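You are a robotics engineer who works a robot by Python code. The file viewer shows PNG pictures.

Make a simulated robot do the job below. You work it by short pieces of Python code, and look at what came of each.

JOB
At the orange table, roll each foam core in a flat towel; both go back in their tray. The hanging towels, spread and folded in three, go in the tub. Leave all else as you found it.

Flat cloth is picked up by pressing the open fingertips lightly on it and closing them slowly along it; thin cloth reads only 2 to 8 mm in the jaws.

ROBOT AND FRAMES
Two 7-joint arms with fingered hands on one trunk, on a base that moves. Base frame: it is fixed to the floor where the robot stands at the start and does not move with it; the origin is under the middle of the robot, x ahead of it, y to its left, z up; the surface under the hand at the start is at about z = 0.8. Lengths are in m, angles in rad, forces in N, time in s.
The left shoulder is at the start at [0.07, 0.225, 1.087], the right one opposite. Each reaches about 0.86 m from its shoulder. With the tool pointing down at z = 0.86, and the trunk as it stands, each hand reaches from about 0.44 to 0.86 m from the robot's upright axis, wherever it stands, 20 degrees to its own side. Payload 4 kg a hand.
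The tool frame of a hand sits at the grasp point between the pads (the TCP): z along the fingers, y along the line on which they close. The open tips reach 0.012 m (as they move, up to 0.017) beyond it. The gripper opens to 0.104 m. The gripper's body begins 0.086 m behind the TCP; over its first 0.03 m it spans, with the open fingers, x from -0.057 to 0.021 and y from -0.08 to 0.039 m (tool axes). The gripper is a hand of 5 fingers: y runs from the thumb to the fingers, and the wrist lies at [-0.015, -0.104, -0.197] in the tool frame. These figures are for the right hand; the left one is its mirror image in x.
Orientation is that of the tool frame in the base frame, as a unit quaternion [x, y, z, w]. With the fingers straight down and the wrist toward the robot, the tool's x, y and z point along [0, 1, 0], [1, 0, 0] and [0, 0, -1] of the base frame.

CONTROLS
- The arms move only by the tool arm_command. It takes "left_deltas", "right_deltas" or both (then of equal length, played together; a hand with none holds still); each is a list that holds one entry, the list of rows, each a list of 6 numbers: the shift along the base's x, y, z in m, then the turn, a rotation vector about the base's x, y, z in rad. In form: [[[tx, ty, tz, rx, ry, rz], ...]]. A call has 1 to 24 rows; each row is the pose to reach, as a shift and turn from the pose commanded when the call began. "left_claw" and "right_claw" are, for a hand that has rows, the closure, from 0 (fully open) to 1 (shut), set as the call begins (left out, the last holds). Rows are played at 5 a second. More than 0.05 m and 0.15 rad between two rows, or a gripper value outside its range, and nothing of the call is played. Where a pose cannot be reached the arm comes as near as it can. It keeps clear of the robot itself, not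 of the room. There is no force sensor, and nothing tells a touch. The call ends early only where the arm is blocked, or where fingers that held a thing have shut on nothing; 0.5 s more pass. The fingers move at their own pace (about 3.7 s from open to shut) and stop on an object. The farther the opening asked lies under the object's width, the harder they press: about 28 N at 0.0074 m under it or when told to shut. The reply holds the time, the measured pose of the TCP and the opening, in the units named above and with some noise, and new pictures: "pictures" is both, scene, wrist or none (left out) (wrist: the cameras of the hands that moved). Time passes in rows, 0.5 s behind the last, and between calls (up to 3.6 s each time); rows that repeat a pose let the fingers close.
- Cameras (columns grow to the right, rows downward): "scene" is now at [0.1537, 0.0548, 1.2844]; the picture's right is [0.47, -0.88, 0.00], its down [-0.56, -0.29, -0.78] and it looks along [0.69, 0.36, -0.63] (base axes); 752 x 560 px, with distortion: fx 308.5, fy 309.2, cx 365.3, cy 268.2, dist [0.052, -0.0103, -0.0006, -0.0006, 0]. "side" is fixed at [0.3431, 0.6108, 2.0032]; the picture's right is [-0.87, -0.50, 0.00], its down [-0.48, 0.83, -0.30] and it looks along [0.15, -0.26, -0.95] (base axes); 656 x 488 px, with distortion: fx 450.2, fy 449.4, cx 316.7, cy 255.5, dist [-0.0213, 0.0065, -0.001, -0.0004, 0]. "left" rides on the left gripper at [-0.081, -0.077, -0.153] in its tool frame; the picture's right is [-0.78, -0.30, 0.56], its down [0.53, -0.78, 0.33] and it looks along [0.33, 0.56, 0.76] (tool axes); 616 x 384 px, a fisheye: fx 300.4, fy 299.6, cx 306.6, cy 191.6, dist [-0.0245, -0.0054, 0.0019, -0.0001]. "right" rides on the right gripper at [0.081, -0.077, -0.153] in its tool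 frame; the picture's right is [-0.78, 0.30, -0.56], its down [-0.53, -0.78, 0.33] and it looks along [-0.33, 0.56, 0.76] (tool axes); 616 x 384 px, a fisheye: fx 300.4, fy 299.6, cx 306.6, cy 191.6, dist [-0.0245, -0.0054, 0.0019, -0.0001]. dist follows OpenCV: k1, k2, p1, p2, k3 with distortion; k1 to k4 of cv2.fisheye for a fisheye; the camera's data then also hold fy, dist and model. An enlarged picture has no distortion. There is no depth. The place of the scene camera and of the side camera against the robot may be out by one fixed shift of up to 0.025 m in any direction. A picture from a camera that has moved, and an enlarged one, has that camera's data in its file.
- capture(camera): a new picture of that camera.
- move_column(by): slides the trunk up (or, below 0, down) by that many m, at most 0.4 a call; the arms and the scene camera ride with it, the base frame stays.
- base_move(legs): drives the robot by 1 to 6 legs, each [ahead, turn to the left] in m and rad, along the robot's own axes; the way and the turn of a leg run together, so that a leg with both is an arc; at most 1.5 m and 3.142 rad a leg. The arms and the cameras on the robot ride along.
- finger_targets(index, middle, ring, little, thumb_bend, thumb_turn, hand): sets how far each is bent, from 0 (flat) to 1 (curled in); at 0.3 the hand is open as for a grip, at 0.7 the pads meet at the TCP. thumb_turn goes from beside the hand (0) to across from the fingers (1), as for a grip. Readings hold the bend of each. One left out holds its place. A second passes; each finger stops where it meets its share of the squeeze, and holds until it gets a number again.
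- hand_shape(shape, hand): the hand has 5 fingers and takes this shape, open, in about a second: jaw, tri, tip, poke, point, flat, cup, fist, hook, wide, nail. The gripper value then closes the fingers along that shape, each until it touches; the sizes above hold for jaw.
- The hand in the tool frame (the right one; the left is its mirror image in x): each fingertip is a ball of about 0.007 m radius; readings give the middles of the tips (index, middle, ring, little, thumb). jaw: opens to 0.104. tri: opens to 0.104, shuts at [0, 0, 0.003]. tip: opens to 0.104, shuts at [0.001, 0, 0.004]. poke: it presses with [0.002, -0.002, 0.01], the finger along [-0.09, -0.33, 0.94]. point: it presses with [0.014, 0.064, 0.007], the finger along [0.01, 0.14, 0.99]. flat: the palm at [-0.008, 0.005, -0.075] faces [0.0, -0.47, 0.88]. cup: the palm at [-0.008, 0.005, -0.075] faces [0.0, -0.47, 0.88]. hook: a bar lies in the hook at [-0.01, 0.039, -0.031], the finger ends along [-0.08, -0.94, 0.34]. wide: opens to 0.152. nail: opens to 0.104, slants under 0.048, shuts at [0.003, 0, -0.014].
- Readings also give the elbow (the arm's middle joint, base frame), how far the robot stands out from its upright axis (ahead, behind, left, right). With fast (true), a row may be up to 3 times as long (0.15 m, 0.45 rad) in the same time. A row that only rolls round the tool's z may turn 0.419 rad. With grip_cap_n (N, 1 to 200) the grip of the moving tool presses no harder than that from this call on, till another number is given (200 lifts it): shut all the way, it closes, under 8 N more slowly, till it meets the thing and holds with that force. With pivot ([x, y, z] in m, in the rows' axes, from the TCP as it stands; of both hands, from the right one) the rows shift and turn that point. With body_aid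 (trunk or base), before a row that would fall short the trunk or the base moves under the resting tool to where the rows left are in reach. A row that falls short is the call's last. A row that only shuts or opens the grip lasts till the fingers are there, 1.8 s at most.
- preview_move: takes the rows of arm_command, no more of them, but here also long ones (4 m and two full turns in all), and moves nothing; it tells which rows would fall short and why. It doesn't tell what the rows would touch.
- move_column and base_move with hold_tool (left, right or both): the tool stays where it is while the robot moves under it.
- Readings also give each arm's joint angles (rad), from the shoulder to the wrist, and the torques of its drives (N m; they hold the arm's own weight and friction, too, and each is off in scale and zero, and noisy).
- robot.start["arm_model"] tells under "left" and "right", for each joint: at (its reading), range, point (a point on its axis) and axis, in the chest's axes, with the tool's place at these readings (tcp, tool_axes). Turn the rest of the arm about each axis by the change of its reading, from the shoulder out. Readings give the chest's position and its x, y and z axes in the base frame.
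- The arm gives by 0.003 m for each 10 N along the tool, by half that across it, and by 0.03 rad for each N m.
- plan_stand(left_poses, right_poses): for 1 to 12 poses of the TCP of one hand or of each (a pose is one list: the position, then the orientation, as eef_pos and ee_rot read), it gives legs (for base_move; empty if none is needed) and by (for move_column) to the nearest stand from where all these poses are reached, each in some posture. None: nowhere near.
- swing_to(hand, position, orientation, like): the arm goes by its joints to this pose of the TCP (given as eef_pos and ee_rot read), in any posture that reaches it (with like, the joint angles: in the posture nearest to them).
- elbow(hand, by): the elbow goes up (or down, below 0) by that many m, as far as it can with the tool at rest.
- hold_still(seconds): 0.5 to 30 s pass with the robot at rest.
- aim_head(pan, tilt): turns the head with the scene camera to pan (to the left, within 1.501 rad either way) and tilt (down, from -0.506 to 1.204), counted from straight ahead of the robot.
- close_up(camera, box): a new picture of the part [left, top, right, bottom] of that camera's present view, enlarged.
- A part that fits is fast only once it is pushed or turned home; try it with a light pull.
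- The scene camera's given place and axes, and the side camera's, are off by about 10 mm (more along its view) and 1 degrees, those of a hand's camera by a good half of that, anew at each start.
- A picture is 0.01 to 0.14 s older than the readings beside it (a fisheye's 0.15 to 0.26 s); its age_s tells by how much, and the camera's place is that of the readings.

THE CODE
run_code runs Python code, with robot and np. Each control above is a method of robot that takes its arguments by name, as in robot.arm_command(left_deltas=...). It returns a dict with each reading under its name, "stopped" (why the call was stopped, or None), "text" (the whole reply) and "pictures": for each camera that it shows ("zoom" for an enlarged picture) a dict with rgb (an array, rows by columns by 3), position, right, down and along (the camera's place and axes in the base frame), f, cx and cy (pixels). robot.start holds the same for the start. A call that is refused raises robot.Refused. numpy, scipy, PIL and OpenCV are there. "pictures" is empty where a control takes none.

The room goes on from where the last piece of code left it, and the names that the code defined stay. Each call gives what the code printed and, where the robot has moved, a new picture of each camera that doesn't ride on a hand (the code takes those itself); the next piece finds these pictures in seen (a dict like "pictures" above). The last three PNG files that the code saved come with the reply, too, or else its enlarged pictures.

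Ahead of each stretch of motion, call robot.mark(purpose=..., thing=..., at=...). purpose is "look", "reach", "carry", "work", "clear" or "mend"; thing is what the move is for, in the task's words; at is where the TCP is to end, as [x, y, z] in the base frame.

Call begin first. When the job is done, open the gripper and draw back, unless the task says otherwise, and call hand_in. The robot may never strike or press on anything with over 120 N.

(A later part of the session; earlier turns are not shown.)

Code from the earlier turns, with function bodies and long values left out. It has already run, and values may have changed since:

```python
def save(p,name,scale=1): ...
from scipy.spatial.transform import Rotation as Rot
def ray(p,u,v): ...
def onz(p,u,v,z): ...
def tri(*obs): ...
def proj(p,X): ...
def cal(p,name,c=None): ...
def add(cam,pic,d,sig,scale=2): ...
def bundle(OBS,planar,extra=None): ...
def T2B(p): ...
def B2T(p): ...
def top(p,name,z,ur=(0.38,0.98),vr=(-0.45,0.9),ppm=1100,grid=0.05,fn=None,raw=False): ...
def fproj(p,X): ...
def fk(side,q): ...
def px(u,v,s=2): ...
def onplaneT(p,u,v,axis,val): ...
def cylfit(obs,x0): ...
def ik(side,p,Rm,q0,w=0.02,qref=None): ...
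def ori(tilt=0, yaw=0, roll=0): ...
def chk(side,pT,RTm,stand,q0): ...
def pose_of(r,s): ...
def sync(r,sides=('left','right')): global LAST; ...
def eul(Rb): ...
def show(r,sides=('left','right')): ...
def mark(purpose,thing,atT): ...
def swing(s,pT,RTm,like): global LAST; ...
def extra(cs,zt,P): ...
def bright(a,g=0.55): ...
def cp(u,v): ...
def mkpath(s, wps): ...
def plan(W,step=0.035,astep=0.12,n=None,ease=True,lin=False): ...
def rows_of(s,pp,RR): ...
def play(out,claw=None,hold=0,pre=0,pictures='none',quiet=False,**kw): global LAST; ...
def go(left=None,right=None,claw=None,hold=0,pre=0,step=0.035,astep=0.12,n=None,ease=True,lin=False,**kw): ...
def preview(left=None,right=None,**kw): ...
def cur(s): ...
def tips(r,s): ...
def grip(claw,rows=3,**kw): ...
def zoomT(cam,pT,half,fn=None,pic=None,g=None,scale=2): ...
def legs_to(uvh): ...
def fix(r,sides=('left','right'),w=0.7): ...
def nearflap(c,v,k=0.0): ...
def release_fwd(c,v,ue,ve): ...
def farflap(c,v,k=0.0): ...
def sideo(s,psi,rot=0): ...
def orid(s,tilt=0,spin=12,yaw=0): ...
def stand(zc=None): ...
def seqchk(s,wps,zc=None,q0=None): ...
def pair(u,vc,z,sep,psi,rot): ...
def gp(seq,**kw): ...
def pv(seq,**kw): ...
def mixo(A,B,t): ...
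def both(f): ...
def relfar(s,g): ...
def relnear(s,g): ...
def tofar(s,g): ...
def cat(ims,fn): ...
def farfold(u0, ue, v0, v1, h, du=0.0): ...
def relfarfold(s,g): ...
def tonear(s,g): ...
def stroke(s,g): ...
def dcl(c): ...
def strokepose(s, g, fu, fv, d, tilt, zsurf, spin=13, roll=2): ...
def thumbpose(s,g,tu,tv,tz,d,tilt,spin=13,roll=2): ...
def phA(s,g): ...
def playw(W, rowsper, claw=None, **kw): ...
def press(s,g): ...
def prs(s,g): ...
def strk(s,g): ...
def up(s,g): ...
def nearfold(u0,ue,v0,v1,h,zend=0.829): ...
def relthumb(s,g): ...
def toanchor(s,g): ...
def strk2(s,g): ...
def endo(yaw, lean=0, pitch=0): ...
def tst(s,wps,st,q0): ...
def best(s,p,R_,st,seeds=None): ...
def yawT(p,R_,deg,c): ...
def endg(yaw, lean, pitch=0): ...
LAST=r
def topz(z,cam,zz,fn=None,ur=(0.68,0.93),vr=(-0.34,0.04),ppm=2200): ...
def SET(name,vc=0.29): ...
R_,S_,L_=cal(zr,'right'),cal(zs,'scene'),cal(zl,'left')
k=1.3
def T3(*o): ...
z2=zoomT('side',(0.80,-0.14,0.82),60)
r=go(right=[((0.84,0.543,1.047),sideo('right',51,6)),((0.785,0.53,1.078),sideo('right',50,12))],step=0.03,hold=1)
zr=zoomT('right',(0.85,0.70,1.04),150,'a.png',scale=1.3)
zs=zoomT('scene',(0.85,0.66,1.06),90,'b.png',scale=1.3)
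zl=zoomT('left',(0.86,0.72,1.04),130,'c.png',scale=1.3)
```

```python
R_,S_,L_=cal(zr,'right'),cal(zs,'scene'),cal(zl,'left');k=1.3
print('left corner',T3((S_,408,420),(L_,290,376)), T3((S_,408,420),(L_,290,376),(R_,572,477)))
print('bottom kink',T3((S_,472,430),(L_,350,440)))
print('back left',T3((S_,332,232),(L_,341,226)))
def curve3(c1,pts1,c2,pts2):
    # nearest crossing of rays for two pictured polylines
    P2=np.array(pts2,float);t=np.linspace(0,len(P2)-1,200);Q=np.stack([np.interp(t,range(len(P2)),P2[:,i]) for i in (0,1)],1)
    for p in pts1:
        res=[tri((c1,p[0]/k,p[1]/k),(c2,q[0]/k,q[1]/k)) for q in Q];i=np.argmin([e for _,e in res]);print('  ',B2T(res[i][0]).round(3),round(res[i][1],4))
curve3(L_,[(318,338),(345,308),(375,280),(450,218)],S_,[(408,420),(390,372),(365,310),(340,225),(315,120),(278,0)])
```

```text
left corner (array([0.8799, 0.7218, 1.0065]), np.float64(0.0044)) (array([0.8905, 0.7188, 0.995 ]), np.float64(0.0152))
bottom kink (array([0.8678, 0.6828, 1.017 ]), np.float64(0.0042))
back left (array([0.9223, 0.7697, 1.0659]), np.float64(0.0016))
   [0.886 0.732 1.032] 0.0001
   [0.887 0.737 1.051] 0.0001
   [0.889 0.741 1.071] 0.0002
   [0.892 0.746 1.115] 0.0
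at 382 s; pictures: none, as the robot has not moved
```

```python
W=[((0.80,0.740,1.035),sideo('left',37)),((0.852,0.732,1.034),sideo('left',40)),((0.878,0.725,1.034),sideo('left',45)),((0.885,0.706,1.034),sideo('left',50))]
p=preview(left=W)
if 'every row' in p['text']:
    mark('reach','green towel',(0.885,0.706,1.034))
    r=go(left=W,step=0.025)
zs=zoomT('scene',(0.885,0.73,1.04),60,'b.png',scale=1.3)
zl=zoomT('left',(0.886,0.72,1.04),110,'c.png',scale=1.3)
zr=zoomT('right',(0.885,0.72,1.04),70,'a.png',scale=1.3)
```

```text
every row is in reach
left fingertips at the last pose, as now bent (base frame): [[0.672, 0.944, 1.04], [0.672, 0.944, 1.023], [0.669, 0.946, 1.006], [0.661, 0.956, 0.991], [0.641, 0.899, 1.034]]
note: ["left joints allow a turn about the tool's z of: [0.175, -0.349]"]
rows 11
t 384.7 stopped None chest [0.0554, 0.3404, 1.2507]
  left T [0.8855 0.7059 1.0349] tilt/yaw/roll [ 28.1  11.9 -89.8] err [ 0.0005 -0.0001  0.0009] open 0.04 
    q [1.199, 0.38, -1.593, 0.543, 0.742, 0.511, 2.285] tq [19.86, 1.61, 4.25, 0.45, 0.43, 0.85, -0.1] elbowT [0.4  0.73 1.14]
at 385 s; pictures: scene, side, b.png, c.png, a.png
```

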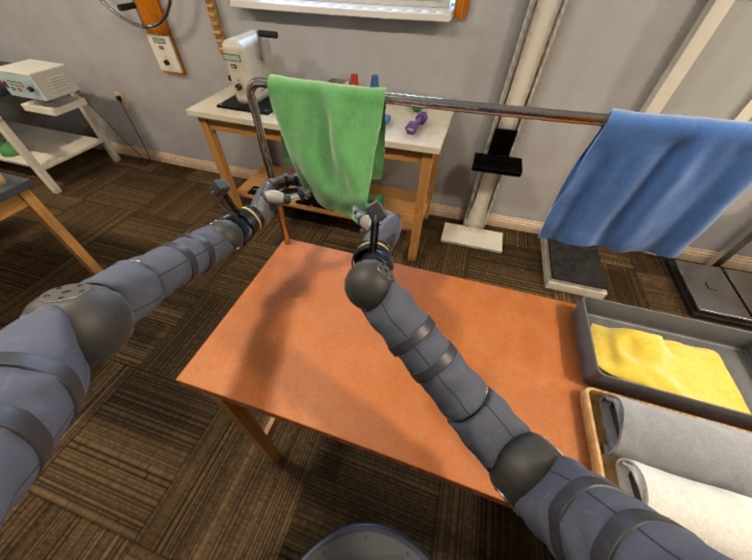

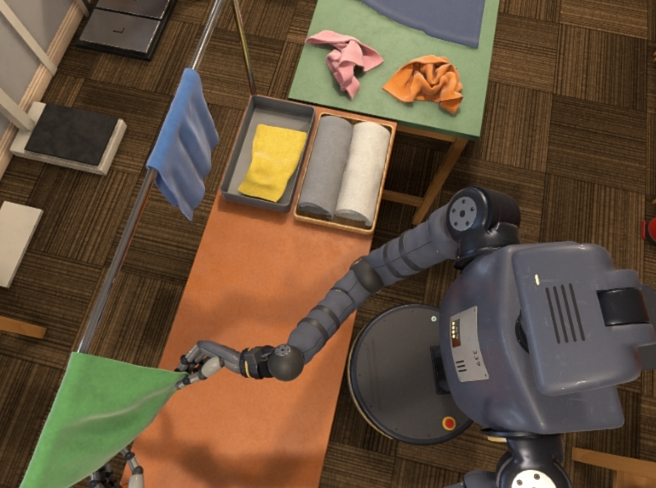

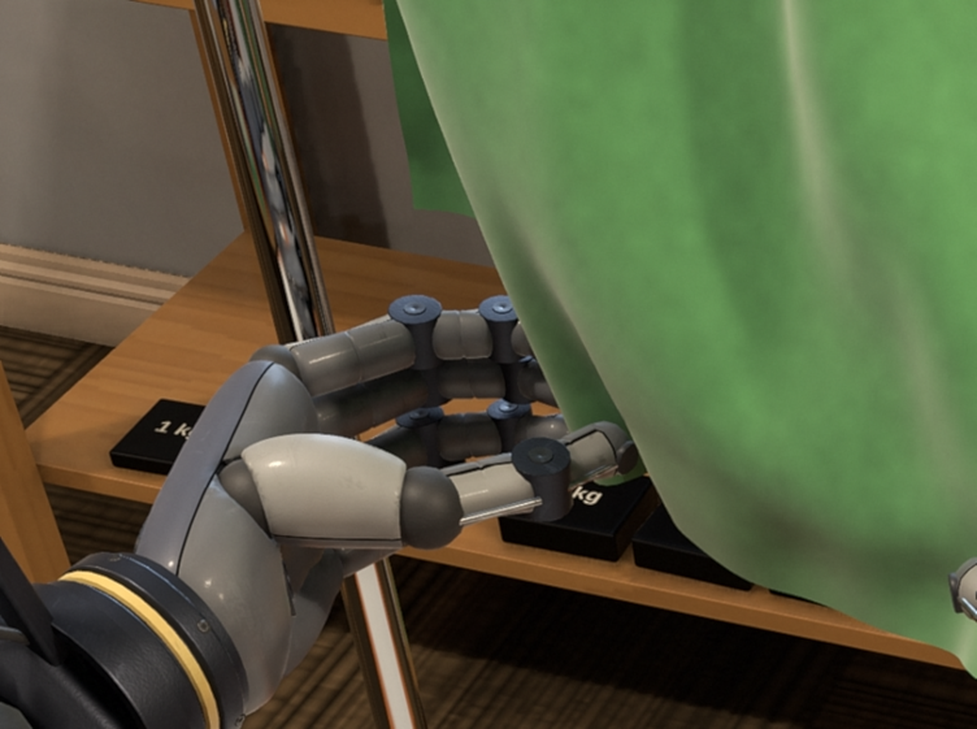

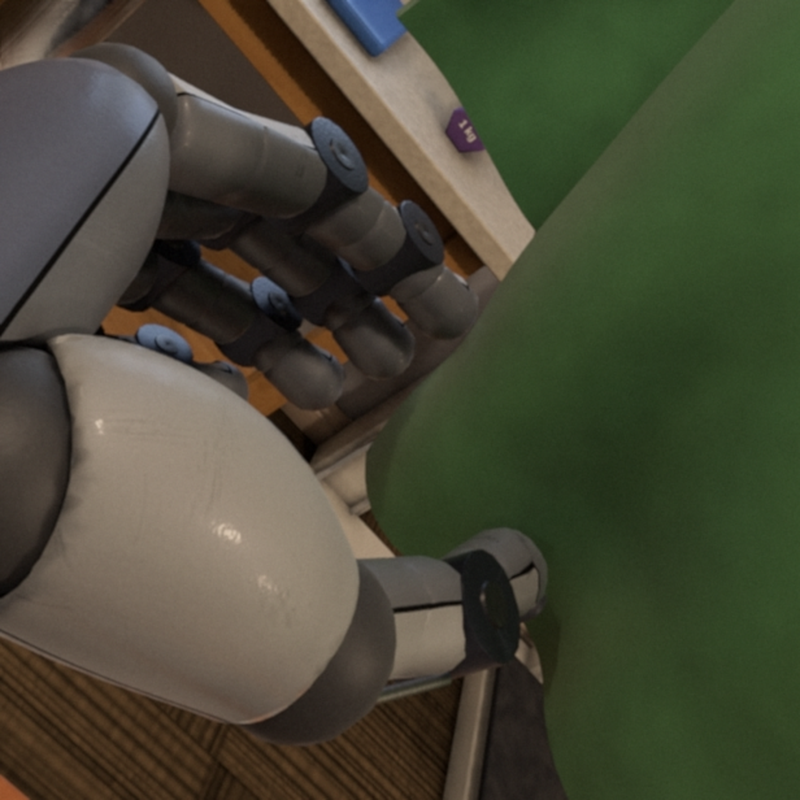

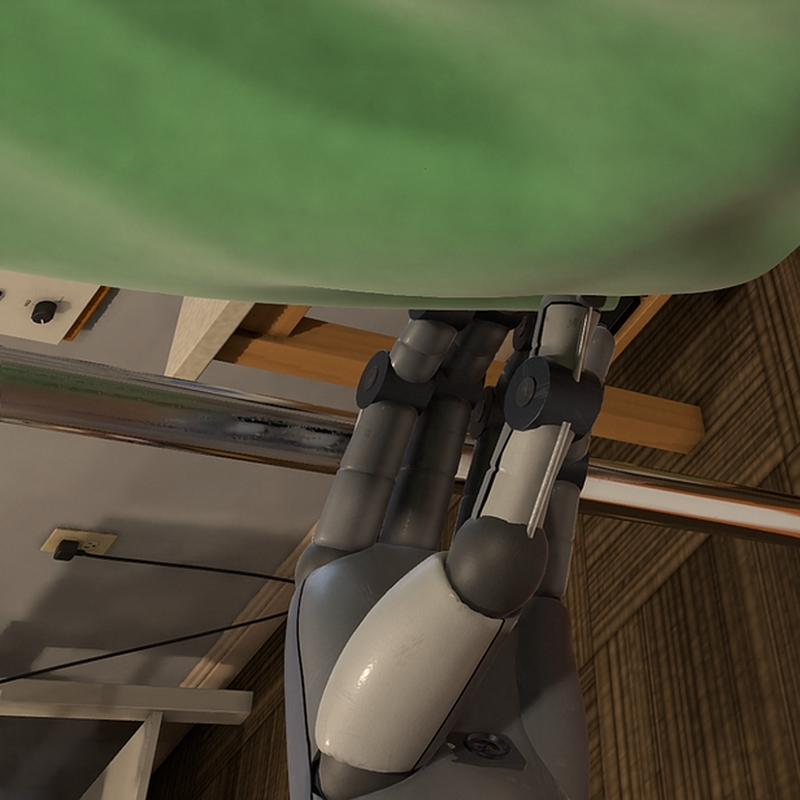

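```python
R_,S_,L_=cal(zr,'right'),cal(zs,'scene'),cal(zl,'left');k=1.3
def curve3(c1,pts1,c2,pts2,s=None):
    P2=np.array(pts2,float);t=np.linspace(0,len(P2)-1,200);Q=np.stack([np.interp(t,range(len(P2)),P2[:,i]) for i in (0,1)],1)
    for p in pts1:
        res=[tri((c1,p[0]/k,p[1]/k),(c2,q[0]/k,q[1]/k)) for q in Q];i=np.argmin([e for _,e in res]);X=B2T(res[i][0])
        print('  ',X.round(3),round(res[i][1],4),'tool',(cur(s)[1].T@(X-cur(s)[0])).round(3) if s else '',Q[i].round())
curve3(L_,[(600,160),(535,232),(480,318),(440,365),(400,400),(375,440),(367,475)],S_,[(400,0),(455,165),(515,305),(545,372),(562,415),(580,460),(602,482)],'left')
print(T3((L_,440,305),(S_,545,350)),tips(LAST,'left').round(3))
zz=zoomT('side',(0.885,0.70,1.04),40,'a.png',scale=1.3)
```

```text
[0.892 0.731 1.089] 0.0001 tool [-0.055  0.022 -0.015] [471. 202.]
   [0.893 0.727 1.072] 0.0002 tool [-0.038  0.02  -0.011] [494. 257.]
   [0.891 0.721 1.054] 0.0001 tool [-0.02   0.014 -0.007] [522. 320.]
   [0.891 0.717 1.042] 0.0 tool [-0.008  0.012 -0.005] [540. 361.]
   [0.893 0.715 1.03 ] 0.0001 tool [ 0.004  0.012 -0.002] [554. 396.]
   [0.891 0.712 1.021] 0.0001 tool [ 0.013  0.008 -0.001] [567. 426.]
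   [0.887 0.708 1.016] 0.0 tool [0.018 0.003 0.   ] [575. 448.]
(array([0.9036, 0.7221, 1.0409]), np.float64(0.0031)) [[0.908 0.72  1.041]
 [0.909 0.72  1.024]
 [0.906 0.723 1.007]
 [0.901 0.734 0.992]
 [0.865 0.686 1.035]]
at 385 s; pictures: a.png
```

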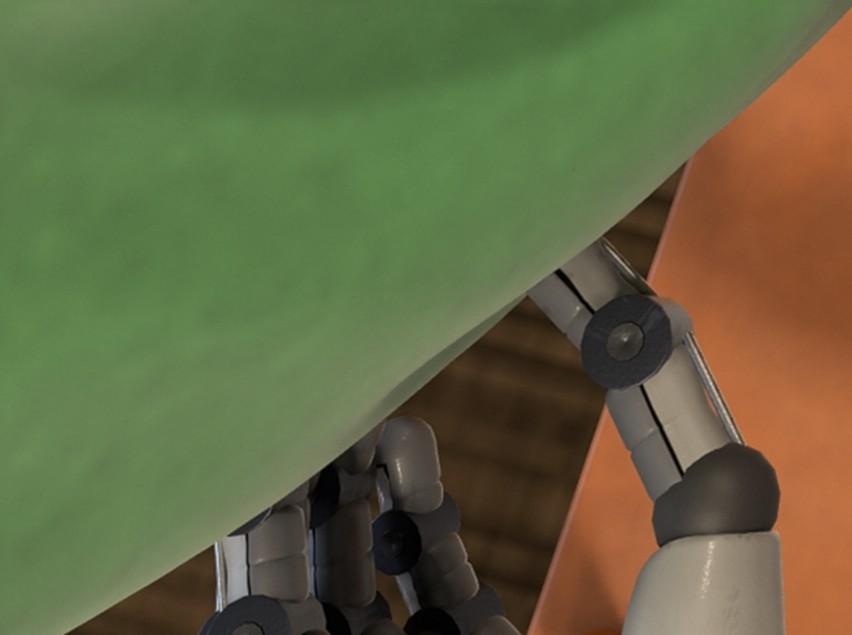

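```python
W=[((0.870,0.704,1.034),sideo('left',53)),((0.864,0.692,1.034),sideo('left',57))]
p=preview(left=W)
if 'every row' in p['text']:
    r=go(left=W,n=4)
zs=zoomT('scene',(0.875,0.71,1.04),50,'b.png',scale=1.3)
zl=zoomT('left',(0.87,0.70,1.04),110,'c.png',scale=1.3)
```

```text
every row is in reach
left fingertips at the last pose, as now bent (base frame): [[0.658, 0.922, 1.04], [0.658, 0.922, 1.023], [0.655, 0.925, 1.006], [0.648, 0.935, 0.991], [0.622, 0.881, 1.034]]
note: ["left joints allow a turn about the tool's z of: [0.175, -0.349]"]
rows 4
t 385.7 stopped None chest [0.0554, 0.3404, 1.2507]
  left T [0.8645 0.6913 1.0344] tilt/yaw/roll [-47.   80.  -89.8] err [ 0.0005 -0.0007  0.0004] open 0.04 
    q [1.216, 0.424, -1.672, 0.595, 0.681, 0.607, 2.382] tq [20.52, 1.21, 4.15, -0.51, 0.35, 0.88, -0.05] elbowT [0.39 0.75 1.14]
at 386 s; pictures: scene, side, b.png, c.png
```

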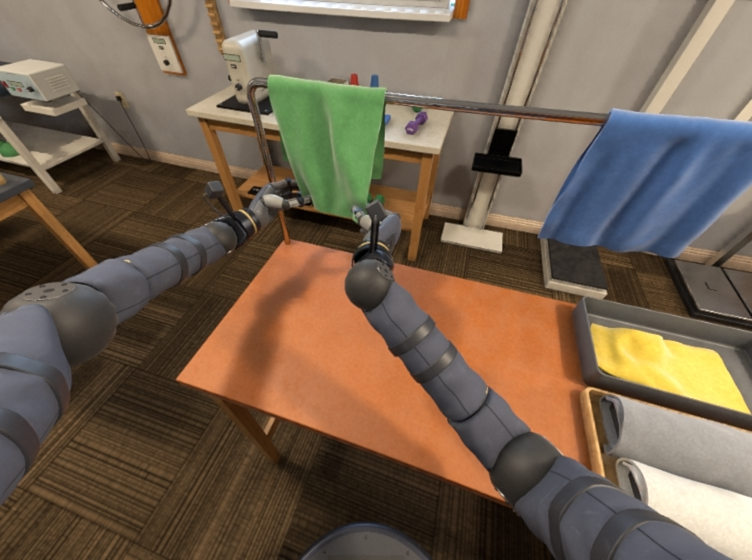

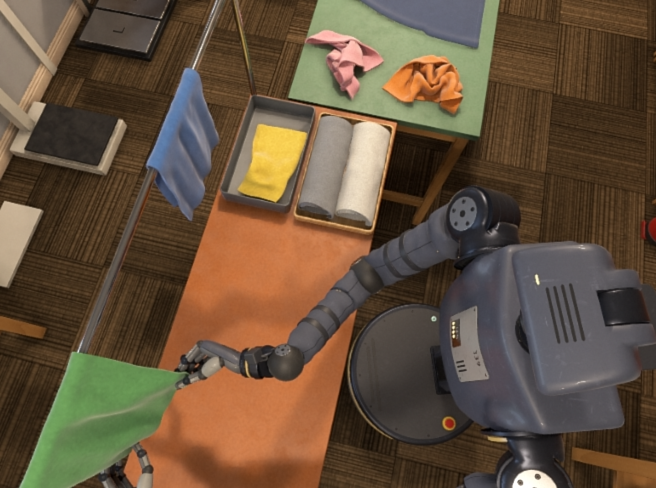

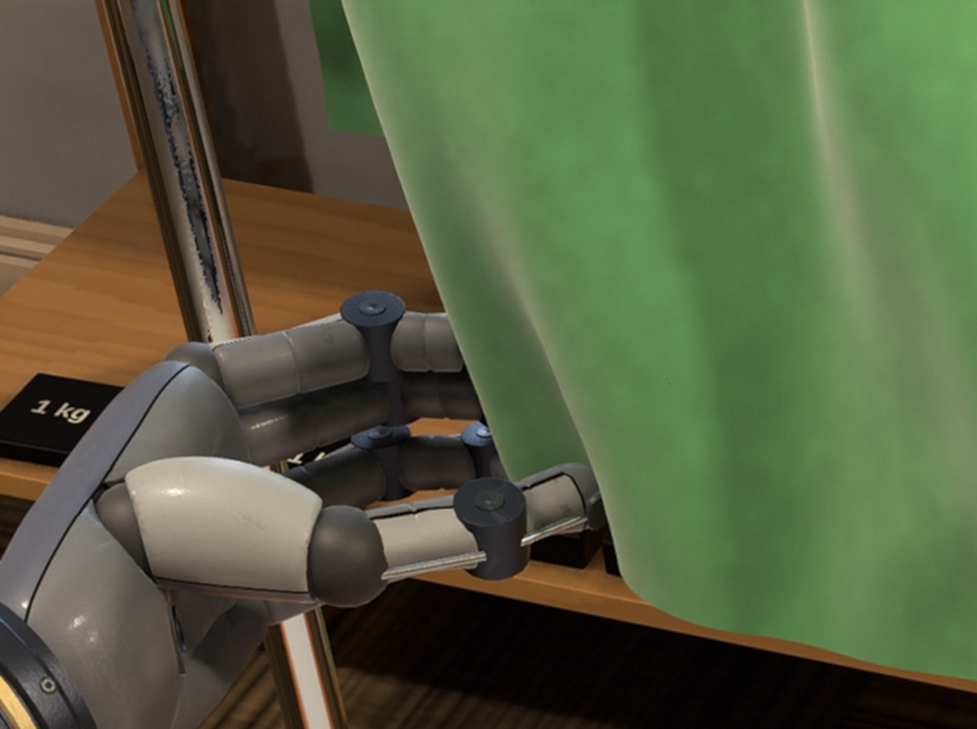

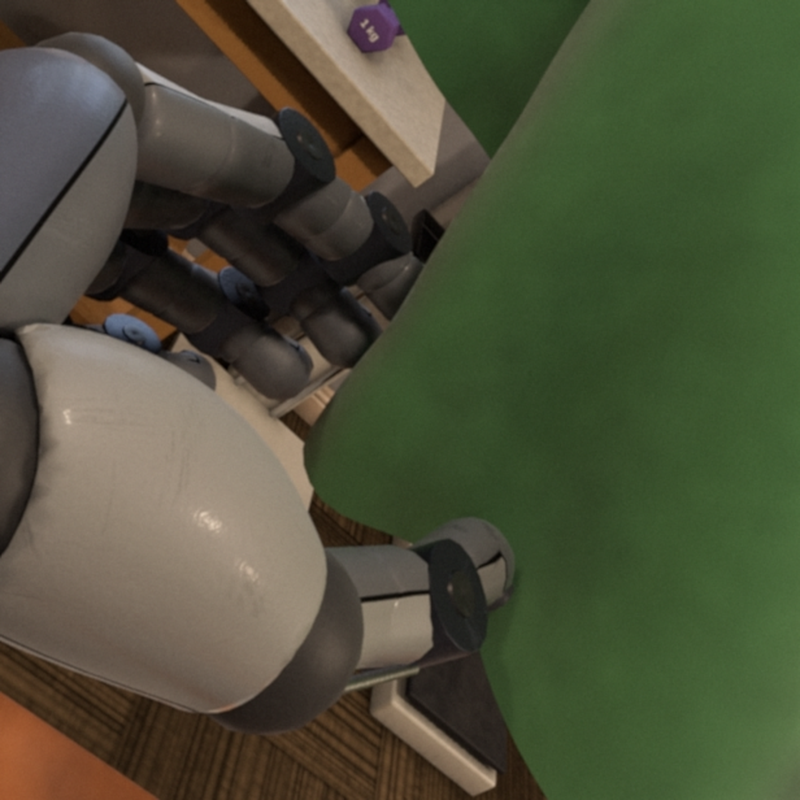

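```python
S_,L_=cal(zs,'scene'),cal(zl,'left');k=1.3
curve3(L_,[(545,70),(490,160),(422,265),(385,330),(350,375),(320,415),(305,450)],S_,[(340,0),(385,135),(443,305),(480,400),(507,470),(530,520)],'left')
zz=zoomT('side',(0.875,0.70,1.04),36,'a.png',scale=1.3)
zr=zoomT('right',(0.87,0.70,1.03),50,'b.png',scale=1.3)
```

```text
[0.878 0.728 1.093] 0.0 tool [-0.059  0.032 -0.023] [391. 153.]
   [0.874 0.723 1.076] 0.0002 tool [-0.042  0.025 -0.02 ] [417. 230.]
   [0.87  0.716 1.056] 0.0001 tool [-0.022  0.018 -0.017] [449. 320.]
   [0.867 0.711 1.044] 0.0001 tool [-0.01   0.013 -0.014] [470. 375.]
   [0.866 0.708 1.033] 0.0 tool [ 0.001  0.01  -0.012] [488. 420.]
   [0.865 0.705 1.022] 0.0 tool [ 0.012  0.008 -0.01 ] [503. 461.]
   [0.863 0.701 1.016] 0.0001 tool [ 0.018  0.004 -0.008] [516. 490.]
at 386 s; pictures: a.png, b.png
```

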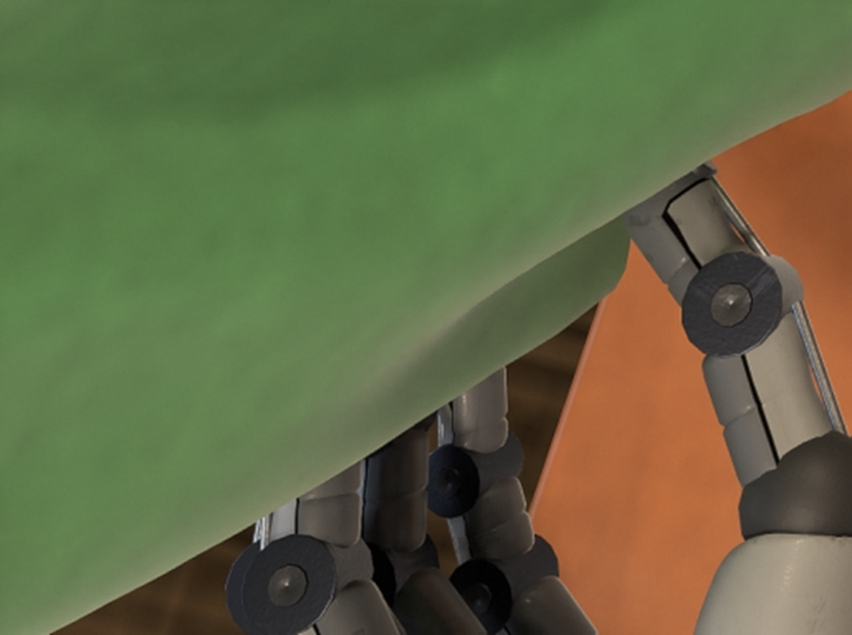

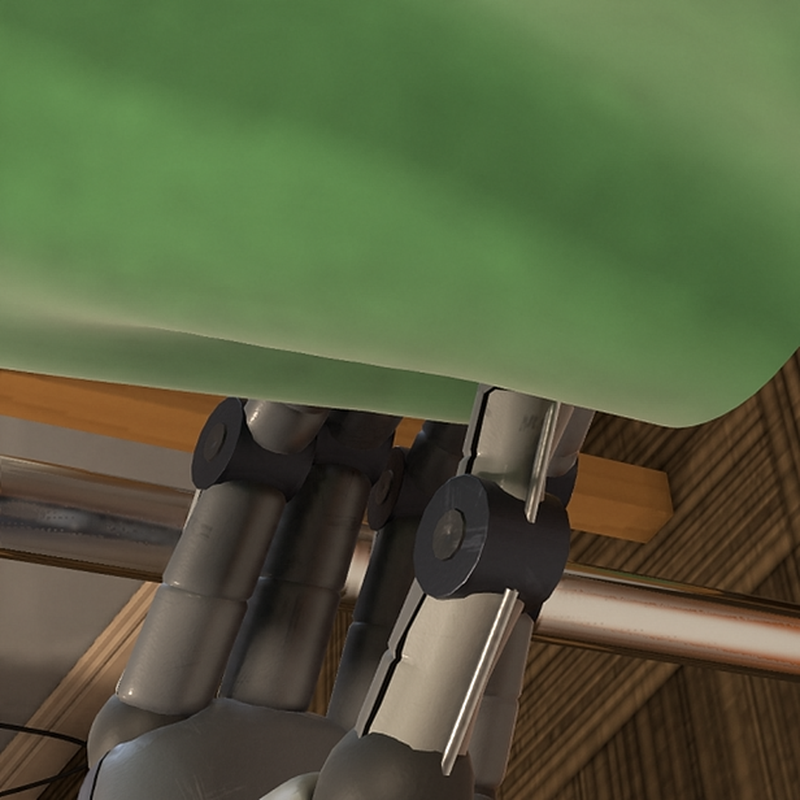

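```python
W=[((0.868,0.700,1.005),sideo('left',58)),((0.872,0.705,0.980),sideo('left',59))]
p=preview(left=W+[((0.872,0.705,1.034),sideo('left',59))])
if 'every row' in p['text']:
    mark('mend','green towel',(0.872,0.705,1.034))
    r=go(left=W,claw={'left':0.52},n=5,hold=1)
zs=zoomT('scene',(0.875,0.71,1.02),50,'b.png',scale=1.3)
zl=zoomT('left',(0.875,0.71,1.02),110,'c.png',scale=1.3)
zz=zoomT('side',(0.875,0.70,1.02),36,'a.png',scale=1.3)
```

```text
left hand would fall short: row 2, 3, 4, 5 (row 2: the arm is stretched; short by 0.012 m and 0.0 rad; another posture of the arm reaches the last pose; with body_aid the robot looks for a place from which the rows are in reach)
left fingertips at the last pose, as now bent (base frame): [[0.663, 0.936, 1.04], [0.663, 0.936, 1.023], [0.66, 0.939, 1.006], [0.653, 0.95, 0.991], [0.625, 0.897, 1.034]]
at 386 s; pictures: scene, side, b.png, c.png, a.png
```

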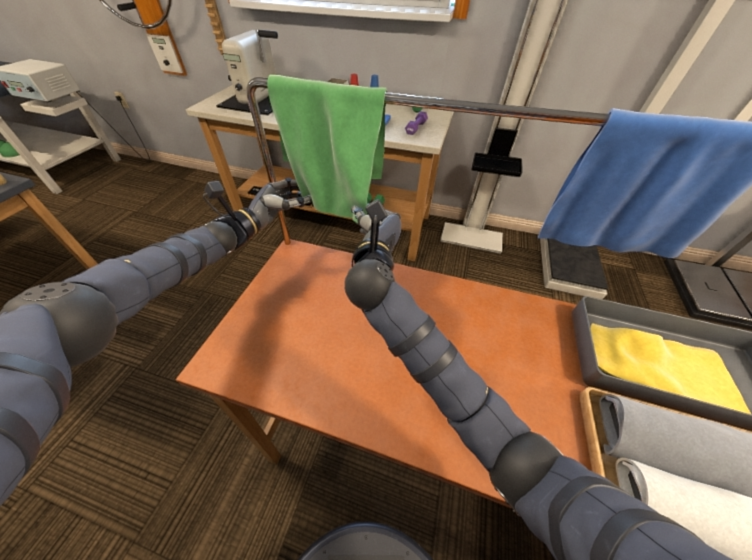

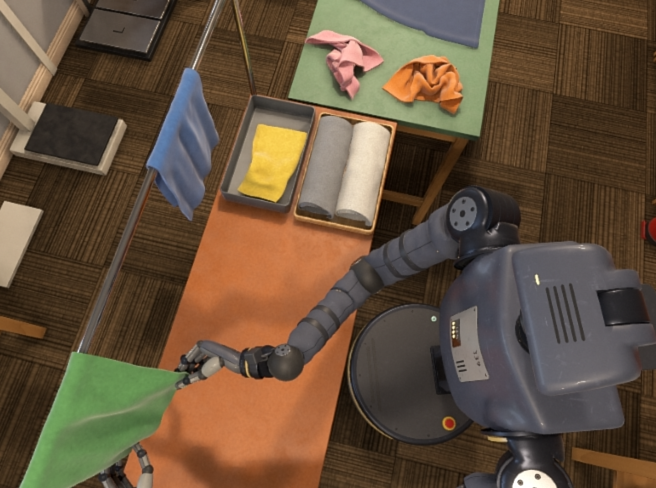

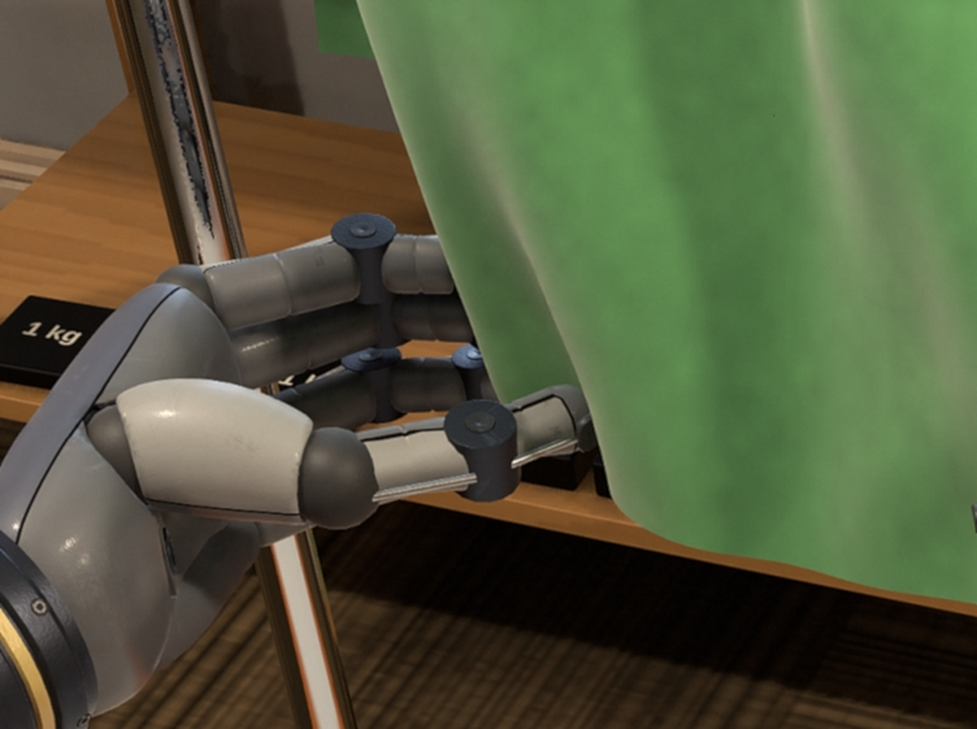

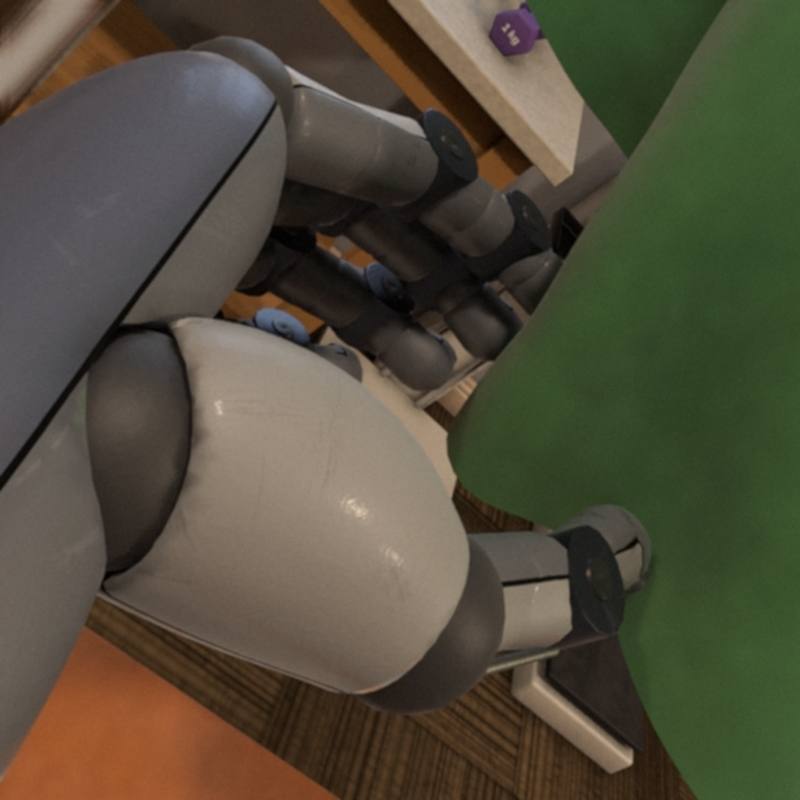

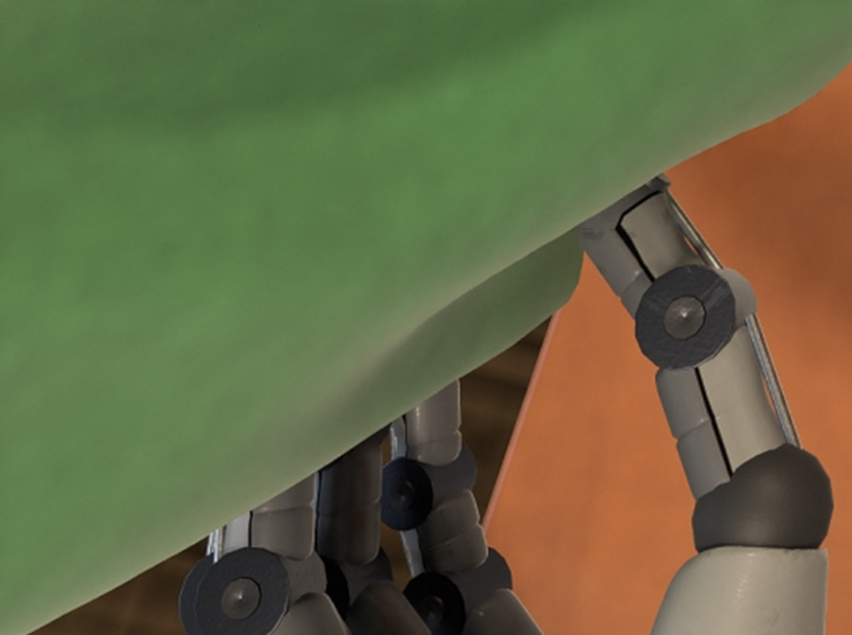

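```python
W=[((0.866,0.698,1.008),sideo('left',57,8)),((0.870,0.704,0.984),sideo('left',57,15))]
p=preview(left=W+[((0.870,0.704,1.034),sideo('left',57,8))])
if 'every row' in p['text']:
    mark('mend','green towel',(0.870,0.704,1.034))
    r=go(left=W,claw={'left':0.52},n=5,hold=1)
    zs=zoomT('scene',(0.875,0.71,1.02),50,'b.png',scale=1.3)
    zl=zoomT('left',(0.875,0.71,1.02),110,'c.png',scale=1.3)
    zz=zoomT('side',(0.875,0.70,1.02),36,'a.png',scale=1.3)
```

```text
every row is in reach
left fingertips at the last pose, as now bent (base frame): [[0.661, 0.936, 1.037], [0.659, 0.935, 1.02], [0.654, 0.937, 1.003], [0.645, 0.947, 0.989], [0.624, 0.895, 1.037]]
note: ["left joints allow a turn about the tool's z of: [0.175, -0.175]"]
rows 6
t 387.6 stopped None chest [0.0551, 0.3405, 1.2507]
  left T [0.8696 0.7039 0.9838] tilt/yaw/roll [-56.3  89.3 -75.2] err [-0.0004 -0.0001 -0.0002] open 0.0487 
    q [1.264, 0.326, -1.944, 0.387, 0.546, 0.614, 2.801] tq [21.38, 1.27, 3.3, -1.83, 0.64, 0.38, -0.13] elbowT [0.41 0.72 1.15]
at 389 s; pictures: scene, side, b.png, c.png, a.png
```

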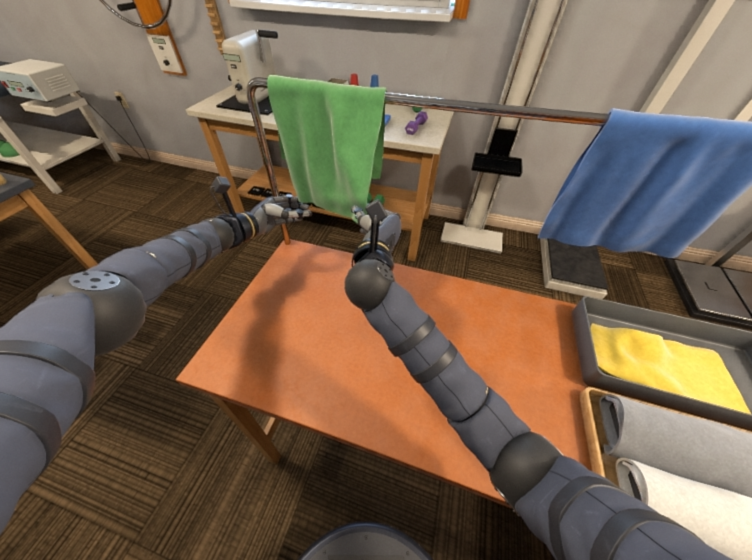

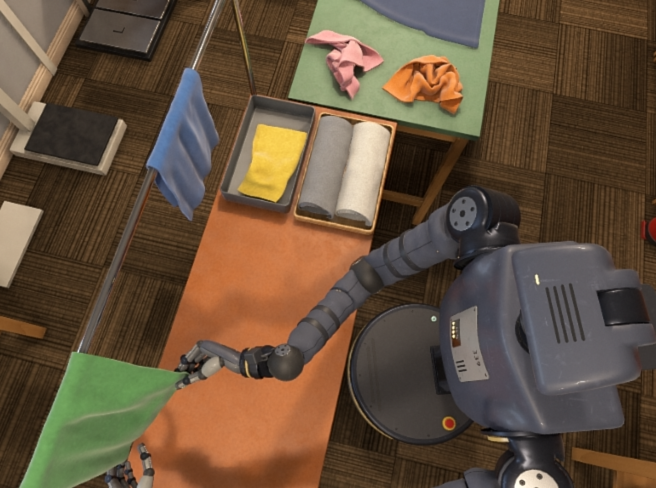

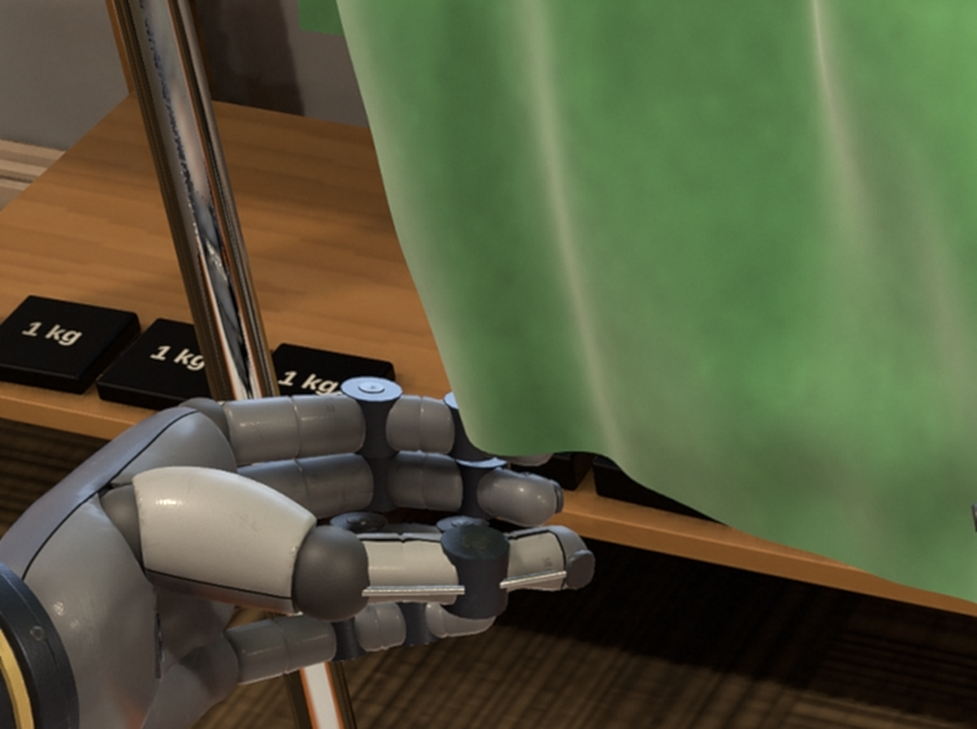

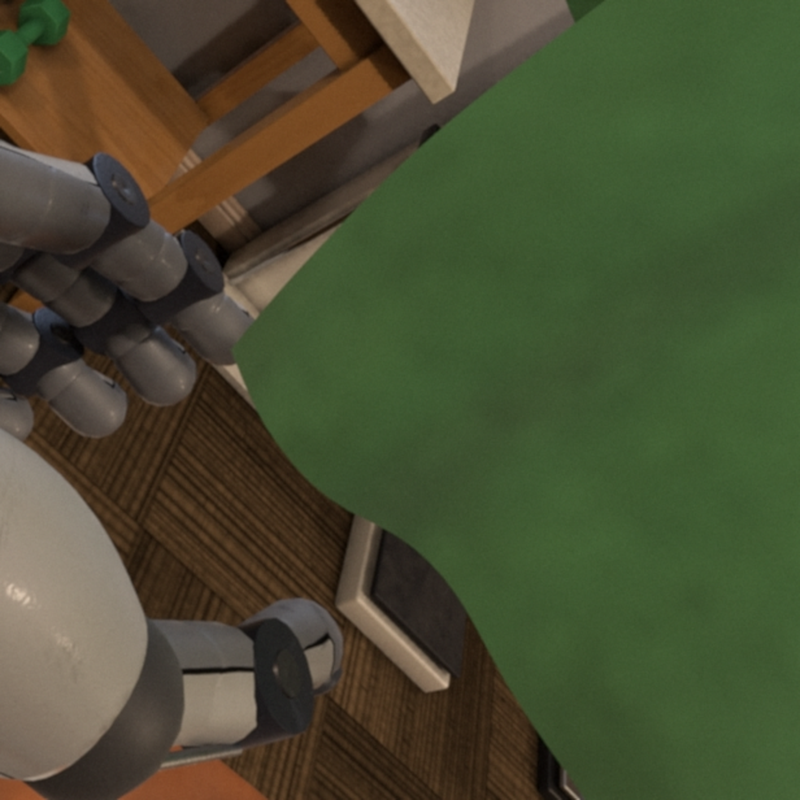

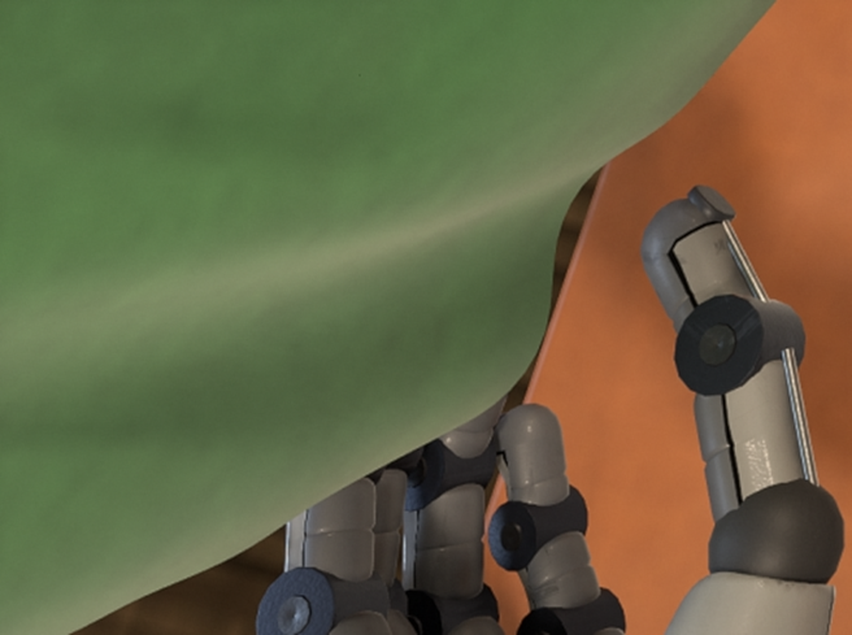

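```python
S_,L_,D_=cal(zs,'scene'),cal(zl,'left'),cal(zz,'side');k=1.3
print('hem');curve3(L_,[(234,351),(255,408),(290,462),(330,498),(380,525),(430,560),(470,615),(520,700)],S_,[(440,360),(460,410),(470,443),(495,456),(540,453),(590,451),(615,458),(640,483),(700,515),(760,540)],'left')
print('hem side');curve3(L_,[(234,351),(255,408),(290,462),(330,498),(380,525),(430,560),(470,615)],D_,[(300,515),(400,458),(470,420),(510,390),(540,345),(553,280),(560,225),(580,185),(610,160),(680,110)],'left')
print('edge');curve3(L_,[(280,295),(340,225),(440,130)],S_,[(338,0),(370,130),(400,245),(440,360),(460,410),(470,443)],'left')
print(tips(LAST,'left').round(3))
```

```text
hem
   [0.879 0.724 0.999] 0.0001 tool [-0.017  0.015 -0.014] [462. 417.]
   [0.886 0.708 0.988] 0.0 tool [-0.008  0.014  0.004] [537. 453.]
   [0.87  0.704 0.998] 0.0 tool [-0.014 -0.003 -0.002] [519. 454.]
   [0.886 0.68  0.985] 0.0 tool [-0.005  0.     0.028] [638. 481.]
   [0.869 0.685 1.004] 0.0 tool [-0.019 -0.016  0.013] [584. 451.]
   [0.842 0.701 1.03 ] 0.0001 tool [-0.037 -0.035 -0.019] [461. 413.]
   [0.835 0.696 1.034] 0.0001 tool [-0.039 -0.044 -0.019] [462. 416.]
   [0.838 0.673 1.027] 0.0 tool [-0.033 -0.053  0.003] [562. 452.]
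hem side
   [0.879 0.724 1.   ] 0.0001 tool [-0.017  0.015 -0.015] [415. 450.]
   [0.87  0.717 1.001] 0.0001 tool [-0.017  0.004 -0.013] [469. 420.]
   [0.864 0.709 1.004] 0.0 tool [-0.018 -0.007 -0.01 ] [515. 383.]
   [0.86  0.701 1.008] 0.0 tool [-0.021 -0.015 -0.006] [539. 346.]
   [0.86  0.693 1.012] 0.0 tool [-0.025 -0.02  -0.   ] [549. 299.]
   [0.862 0.68  1.013] 0.0 tool [-0.026 -0.026  0.012] [562. 221.]
   [0.857 0.67  1.015] 0.0 tool [-0.026 -0.036  0.018] [602. 167.]
edge
   [0.881 0.729 1.013] 0.0001 tool [-0.031  0.016 -0.019] [441. 362.]
   [0.884 0.733 1.029] 0.0 tool [-0.047  0.017 -0.024] [418. 298.]
   [0.886 0.738 1.051] 0.0 tool [-0.069  0.017 -0.029] [391. 211.]
[[0.9   0.718 0.983]
 [0.895 0.718 0.966]
 [0.889 0.721 0.95 ]
 [0.882 0.733 0.937]
 [0.845 0.684 0.99 ]]
at 389 s; pictures: none, as the robot has not moved
```

```python
mark('reach','green towel',(0.869,0.708,1.028))
r=go(left=[((0.869,0.708,1.028),sideo('left',57,9))],n=4)
if not r['stopped']:
    r=grip({'left':1},rows=2,grip_cap_n=20)
zs=zoomT('scene',(0.875,0.71,1.03),50,'b.png',scale=1.3)
zl=zoomT('left',(0.87,0.71,1.03),110,'c.png',scale=1.3)
```

```text
note: ["left joints allow a turn about the tool's z of: [0.175, -0.175]"]
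rows 4
t 389.7 stopped None chest [0.0553, 0.3404, 1.2507]
  left T [0.8694 0.7082 1.0287] tilt/yaw/roll [-57.4  90.4 -81. ] err [0.0004 0.0002 0.0007] open 0.0487 
    q [1.302, 0.424, -1.834, 0.562, 0.581, 0.562, 2.656] tq [20.06, 0.47, 4.39, -1.62, 0.5, 0.68, -0.1] elbowT [0.4  0.75 1.16]
note: ["left joints allow a turn about the tool's z of: [0.175, -0.175]"]
rows 2
t 392.4 stopped None chest [0.0552, 0.3404, 1.2507]
  left T [0.8693 0.7079 1.0284] tilt/yaw/roll [-57.4  90.4 -81. ] err [ 0.0003 -0.0001  0.0004] open 0.0 
    q [1.3, 0.422, -1.834, 0.56, 0.581, 0.564, 2.656] tq [20.5, 1.31, 4.25, -1.21, 0.51, 0.47, -0.06] elbowT [0.4  0.75 1.16]
at 393 s; pictures: scene, side, b.png, c.png
```

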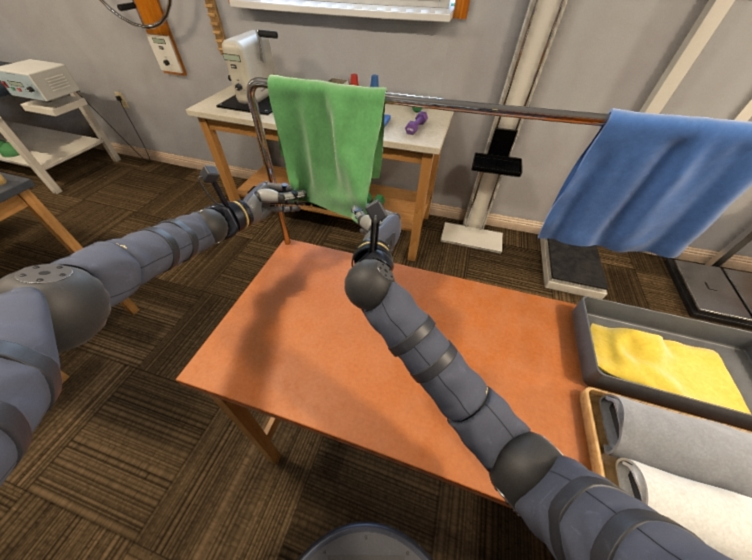

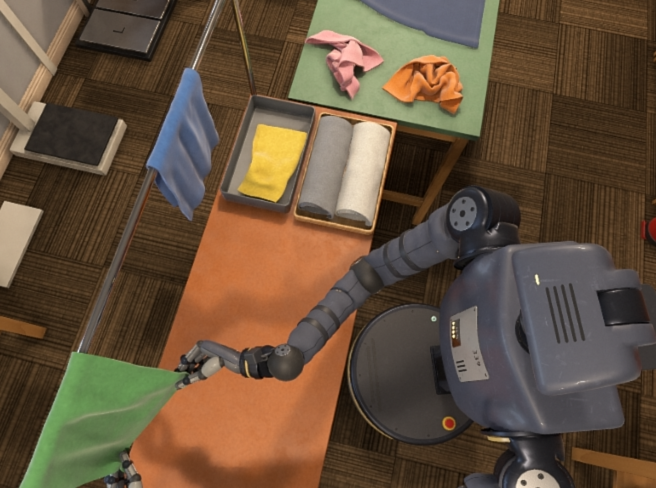

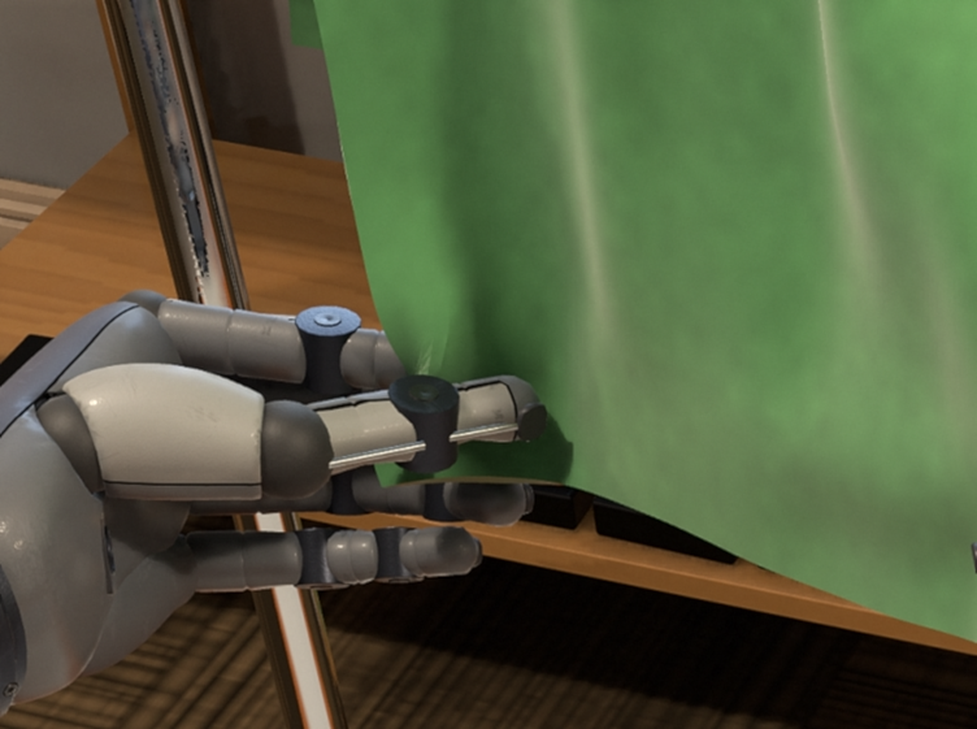

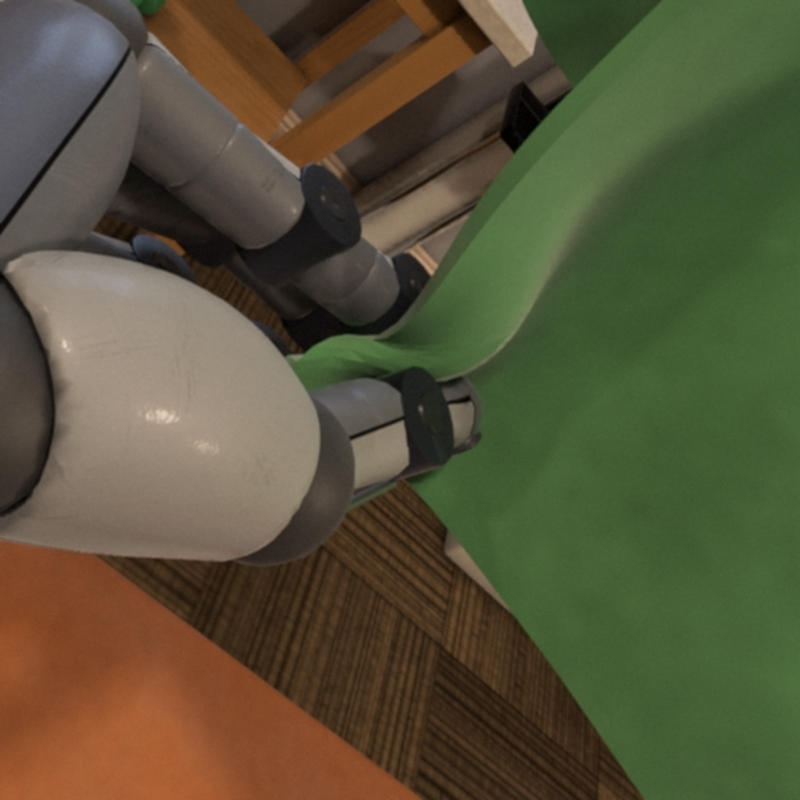

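```python
ps=robot.capture(camera='side')['pictures']['side']
top(ps,'side',0.0,ur=(-0.8,0.7),vr=(-0.7,1.1),ppm=550,grid=0.1,fn='a.png')
def pairy(u,vc,z,sep,psi,rot,yaw):
    Rz=Rot.from_euler('z',yaw,degrees=True).as_matrix()
    return tuple((np.array([u,vc,z])+Rz@[0,g*sep/2,0],Rz@sideo(s,psi,rot)) for s,g in (('left',1),('right',-1)))
seq=[(((0.80,0.715,1.085),sideo('left',53,14)),((0.755,0.527,1.115),sideo('right',50,17))),pairy(0.69,0.585,1.22,0.195,50,24,5),pairy(0.62,0.53,1.355,0.195,50,28,13)]
print(pv(seq));print(stand())
```

```text
every row is in reach
left fingertips at the last pose, as now bent (base frame): [[0.407, 0.768, 1.358], [0.402, 0.765, 1.343], [0.39, 0.759, 1.331], [0.374, 0.763, 1.321], [0.402, 0.756, 1.359]]
right fingertips at the last pose, as now bent (base frame): [[0.503, 0.6, 1.354], [0.497, 0.598, 1.342], [0.484, 0.591, 1.331], [0.479, 0.574, 1.32], [0.488, 0.603, 1.356]]
True
(np.float64(0.1476626307925522), np.float64(0.3116327124475581), np.float64(17.203916667306956), np.float64(1.2507))
at 393 s; pictures: scene, side, a.png
```

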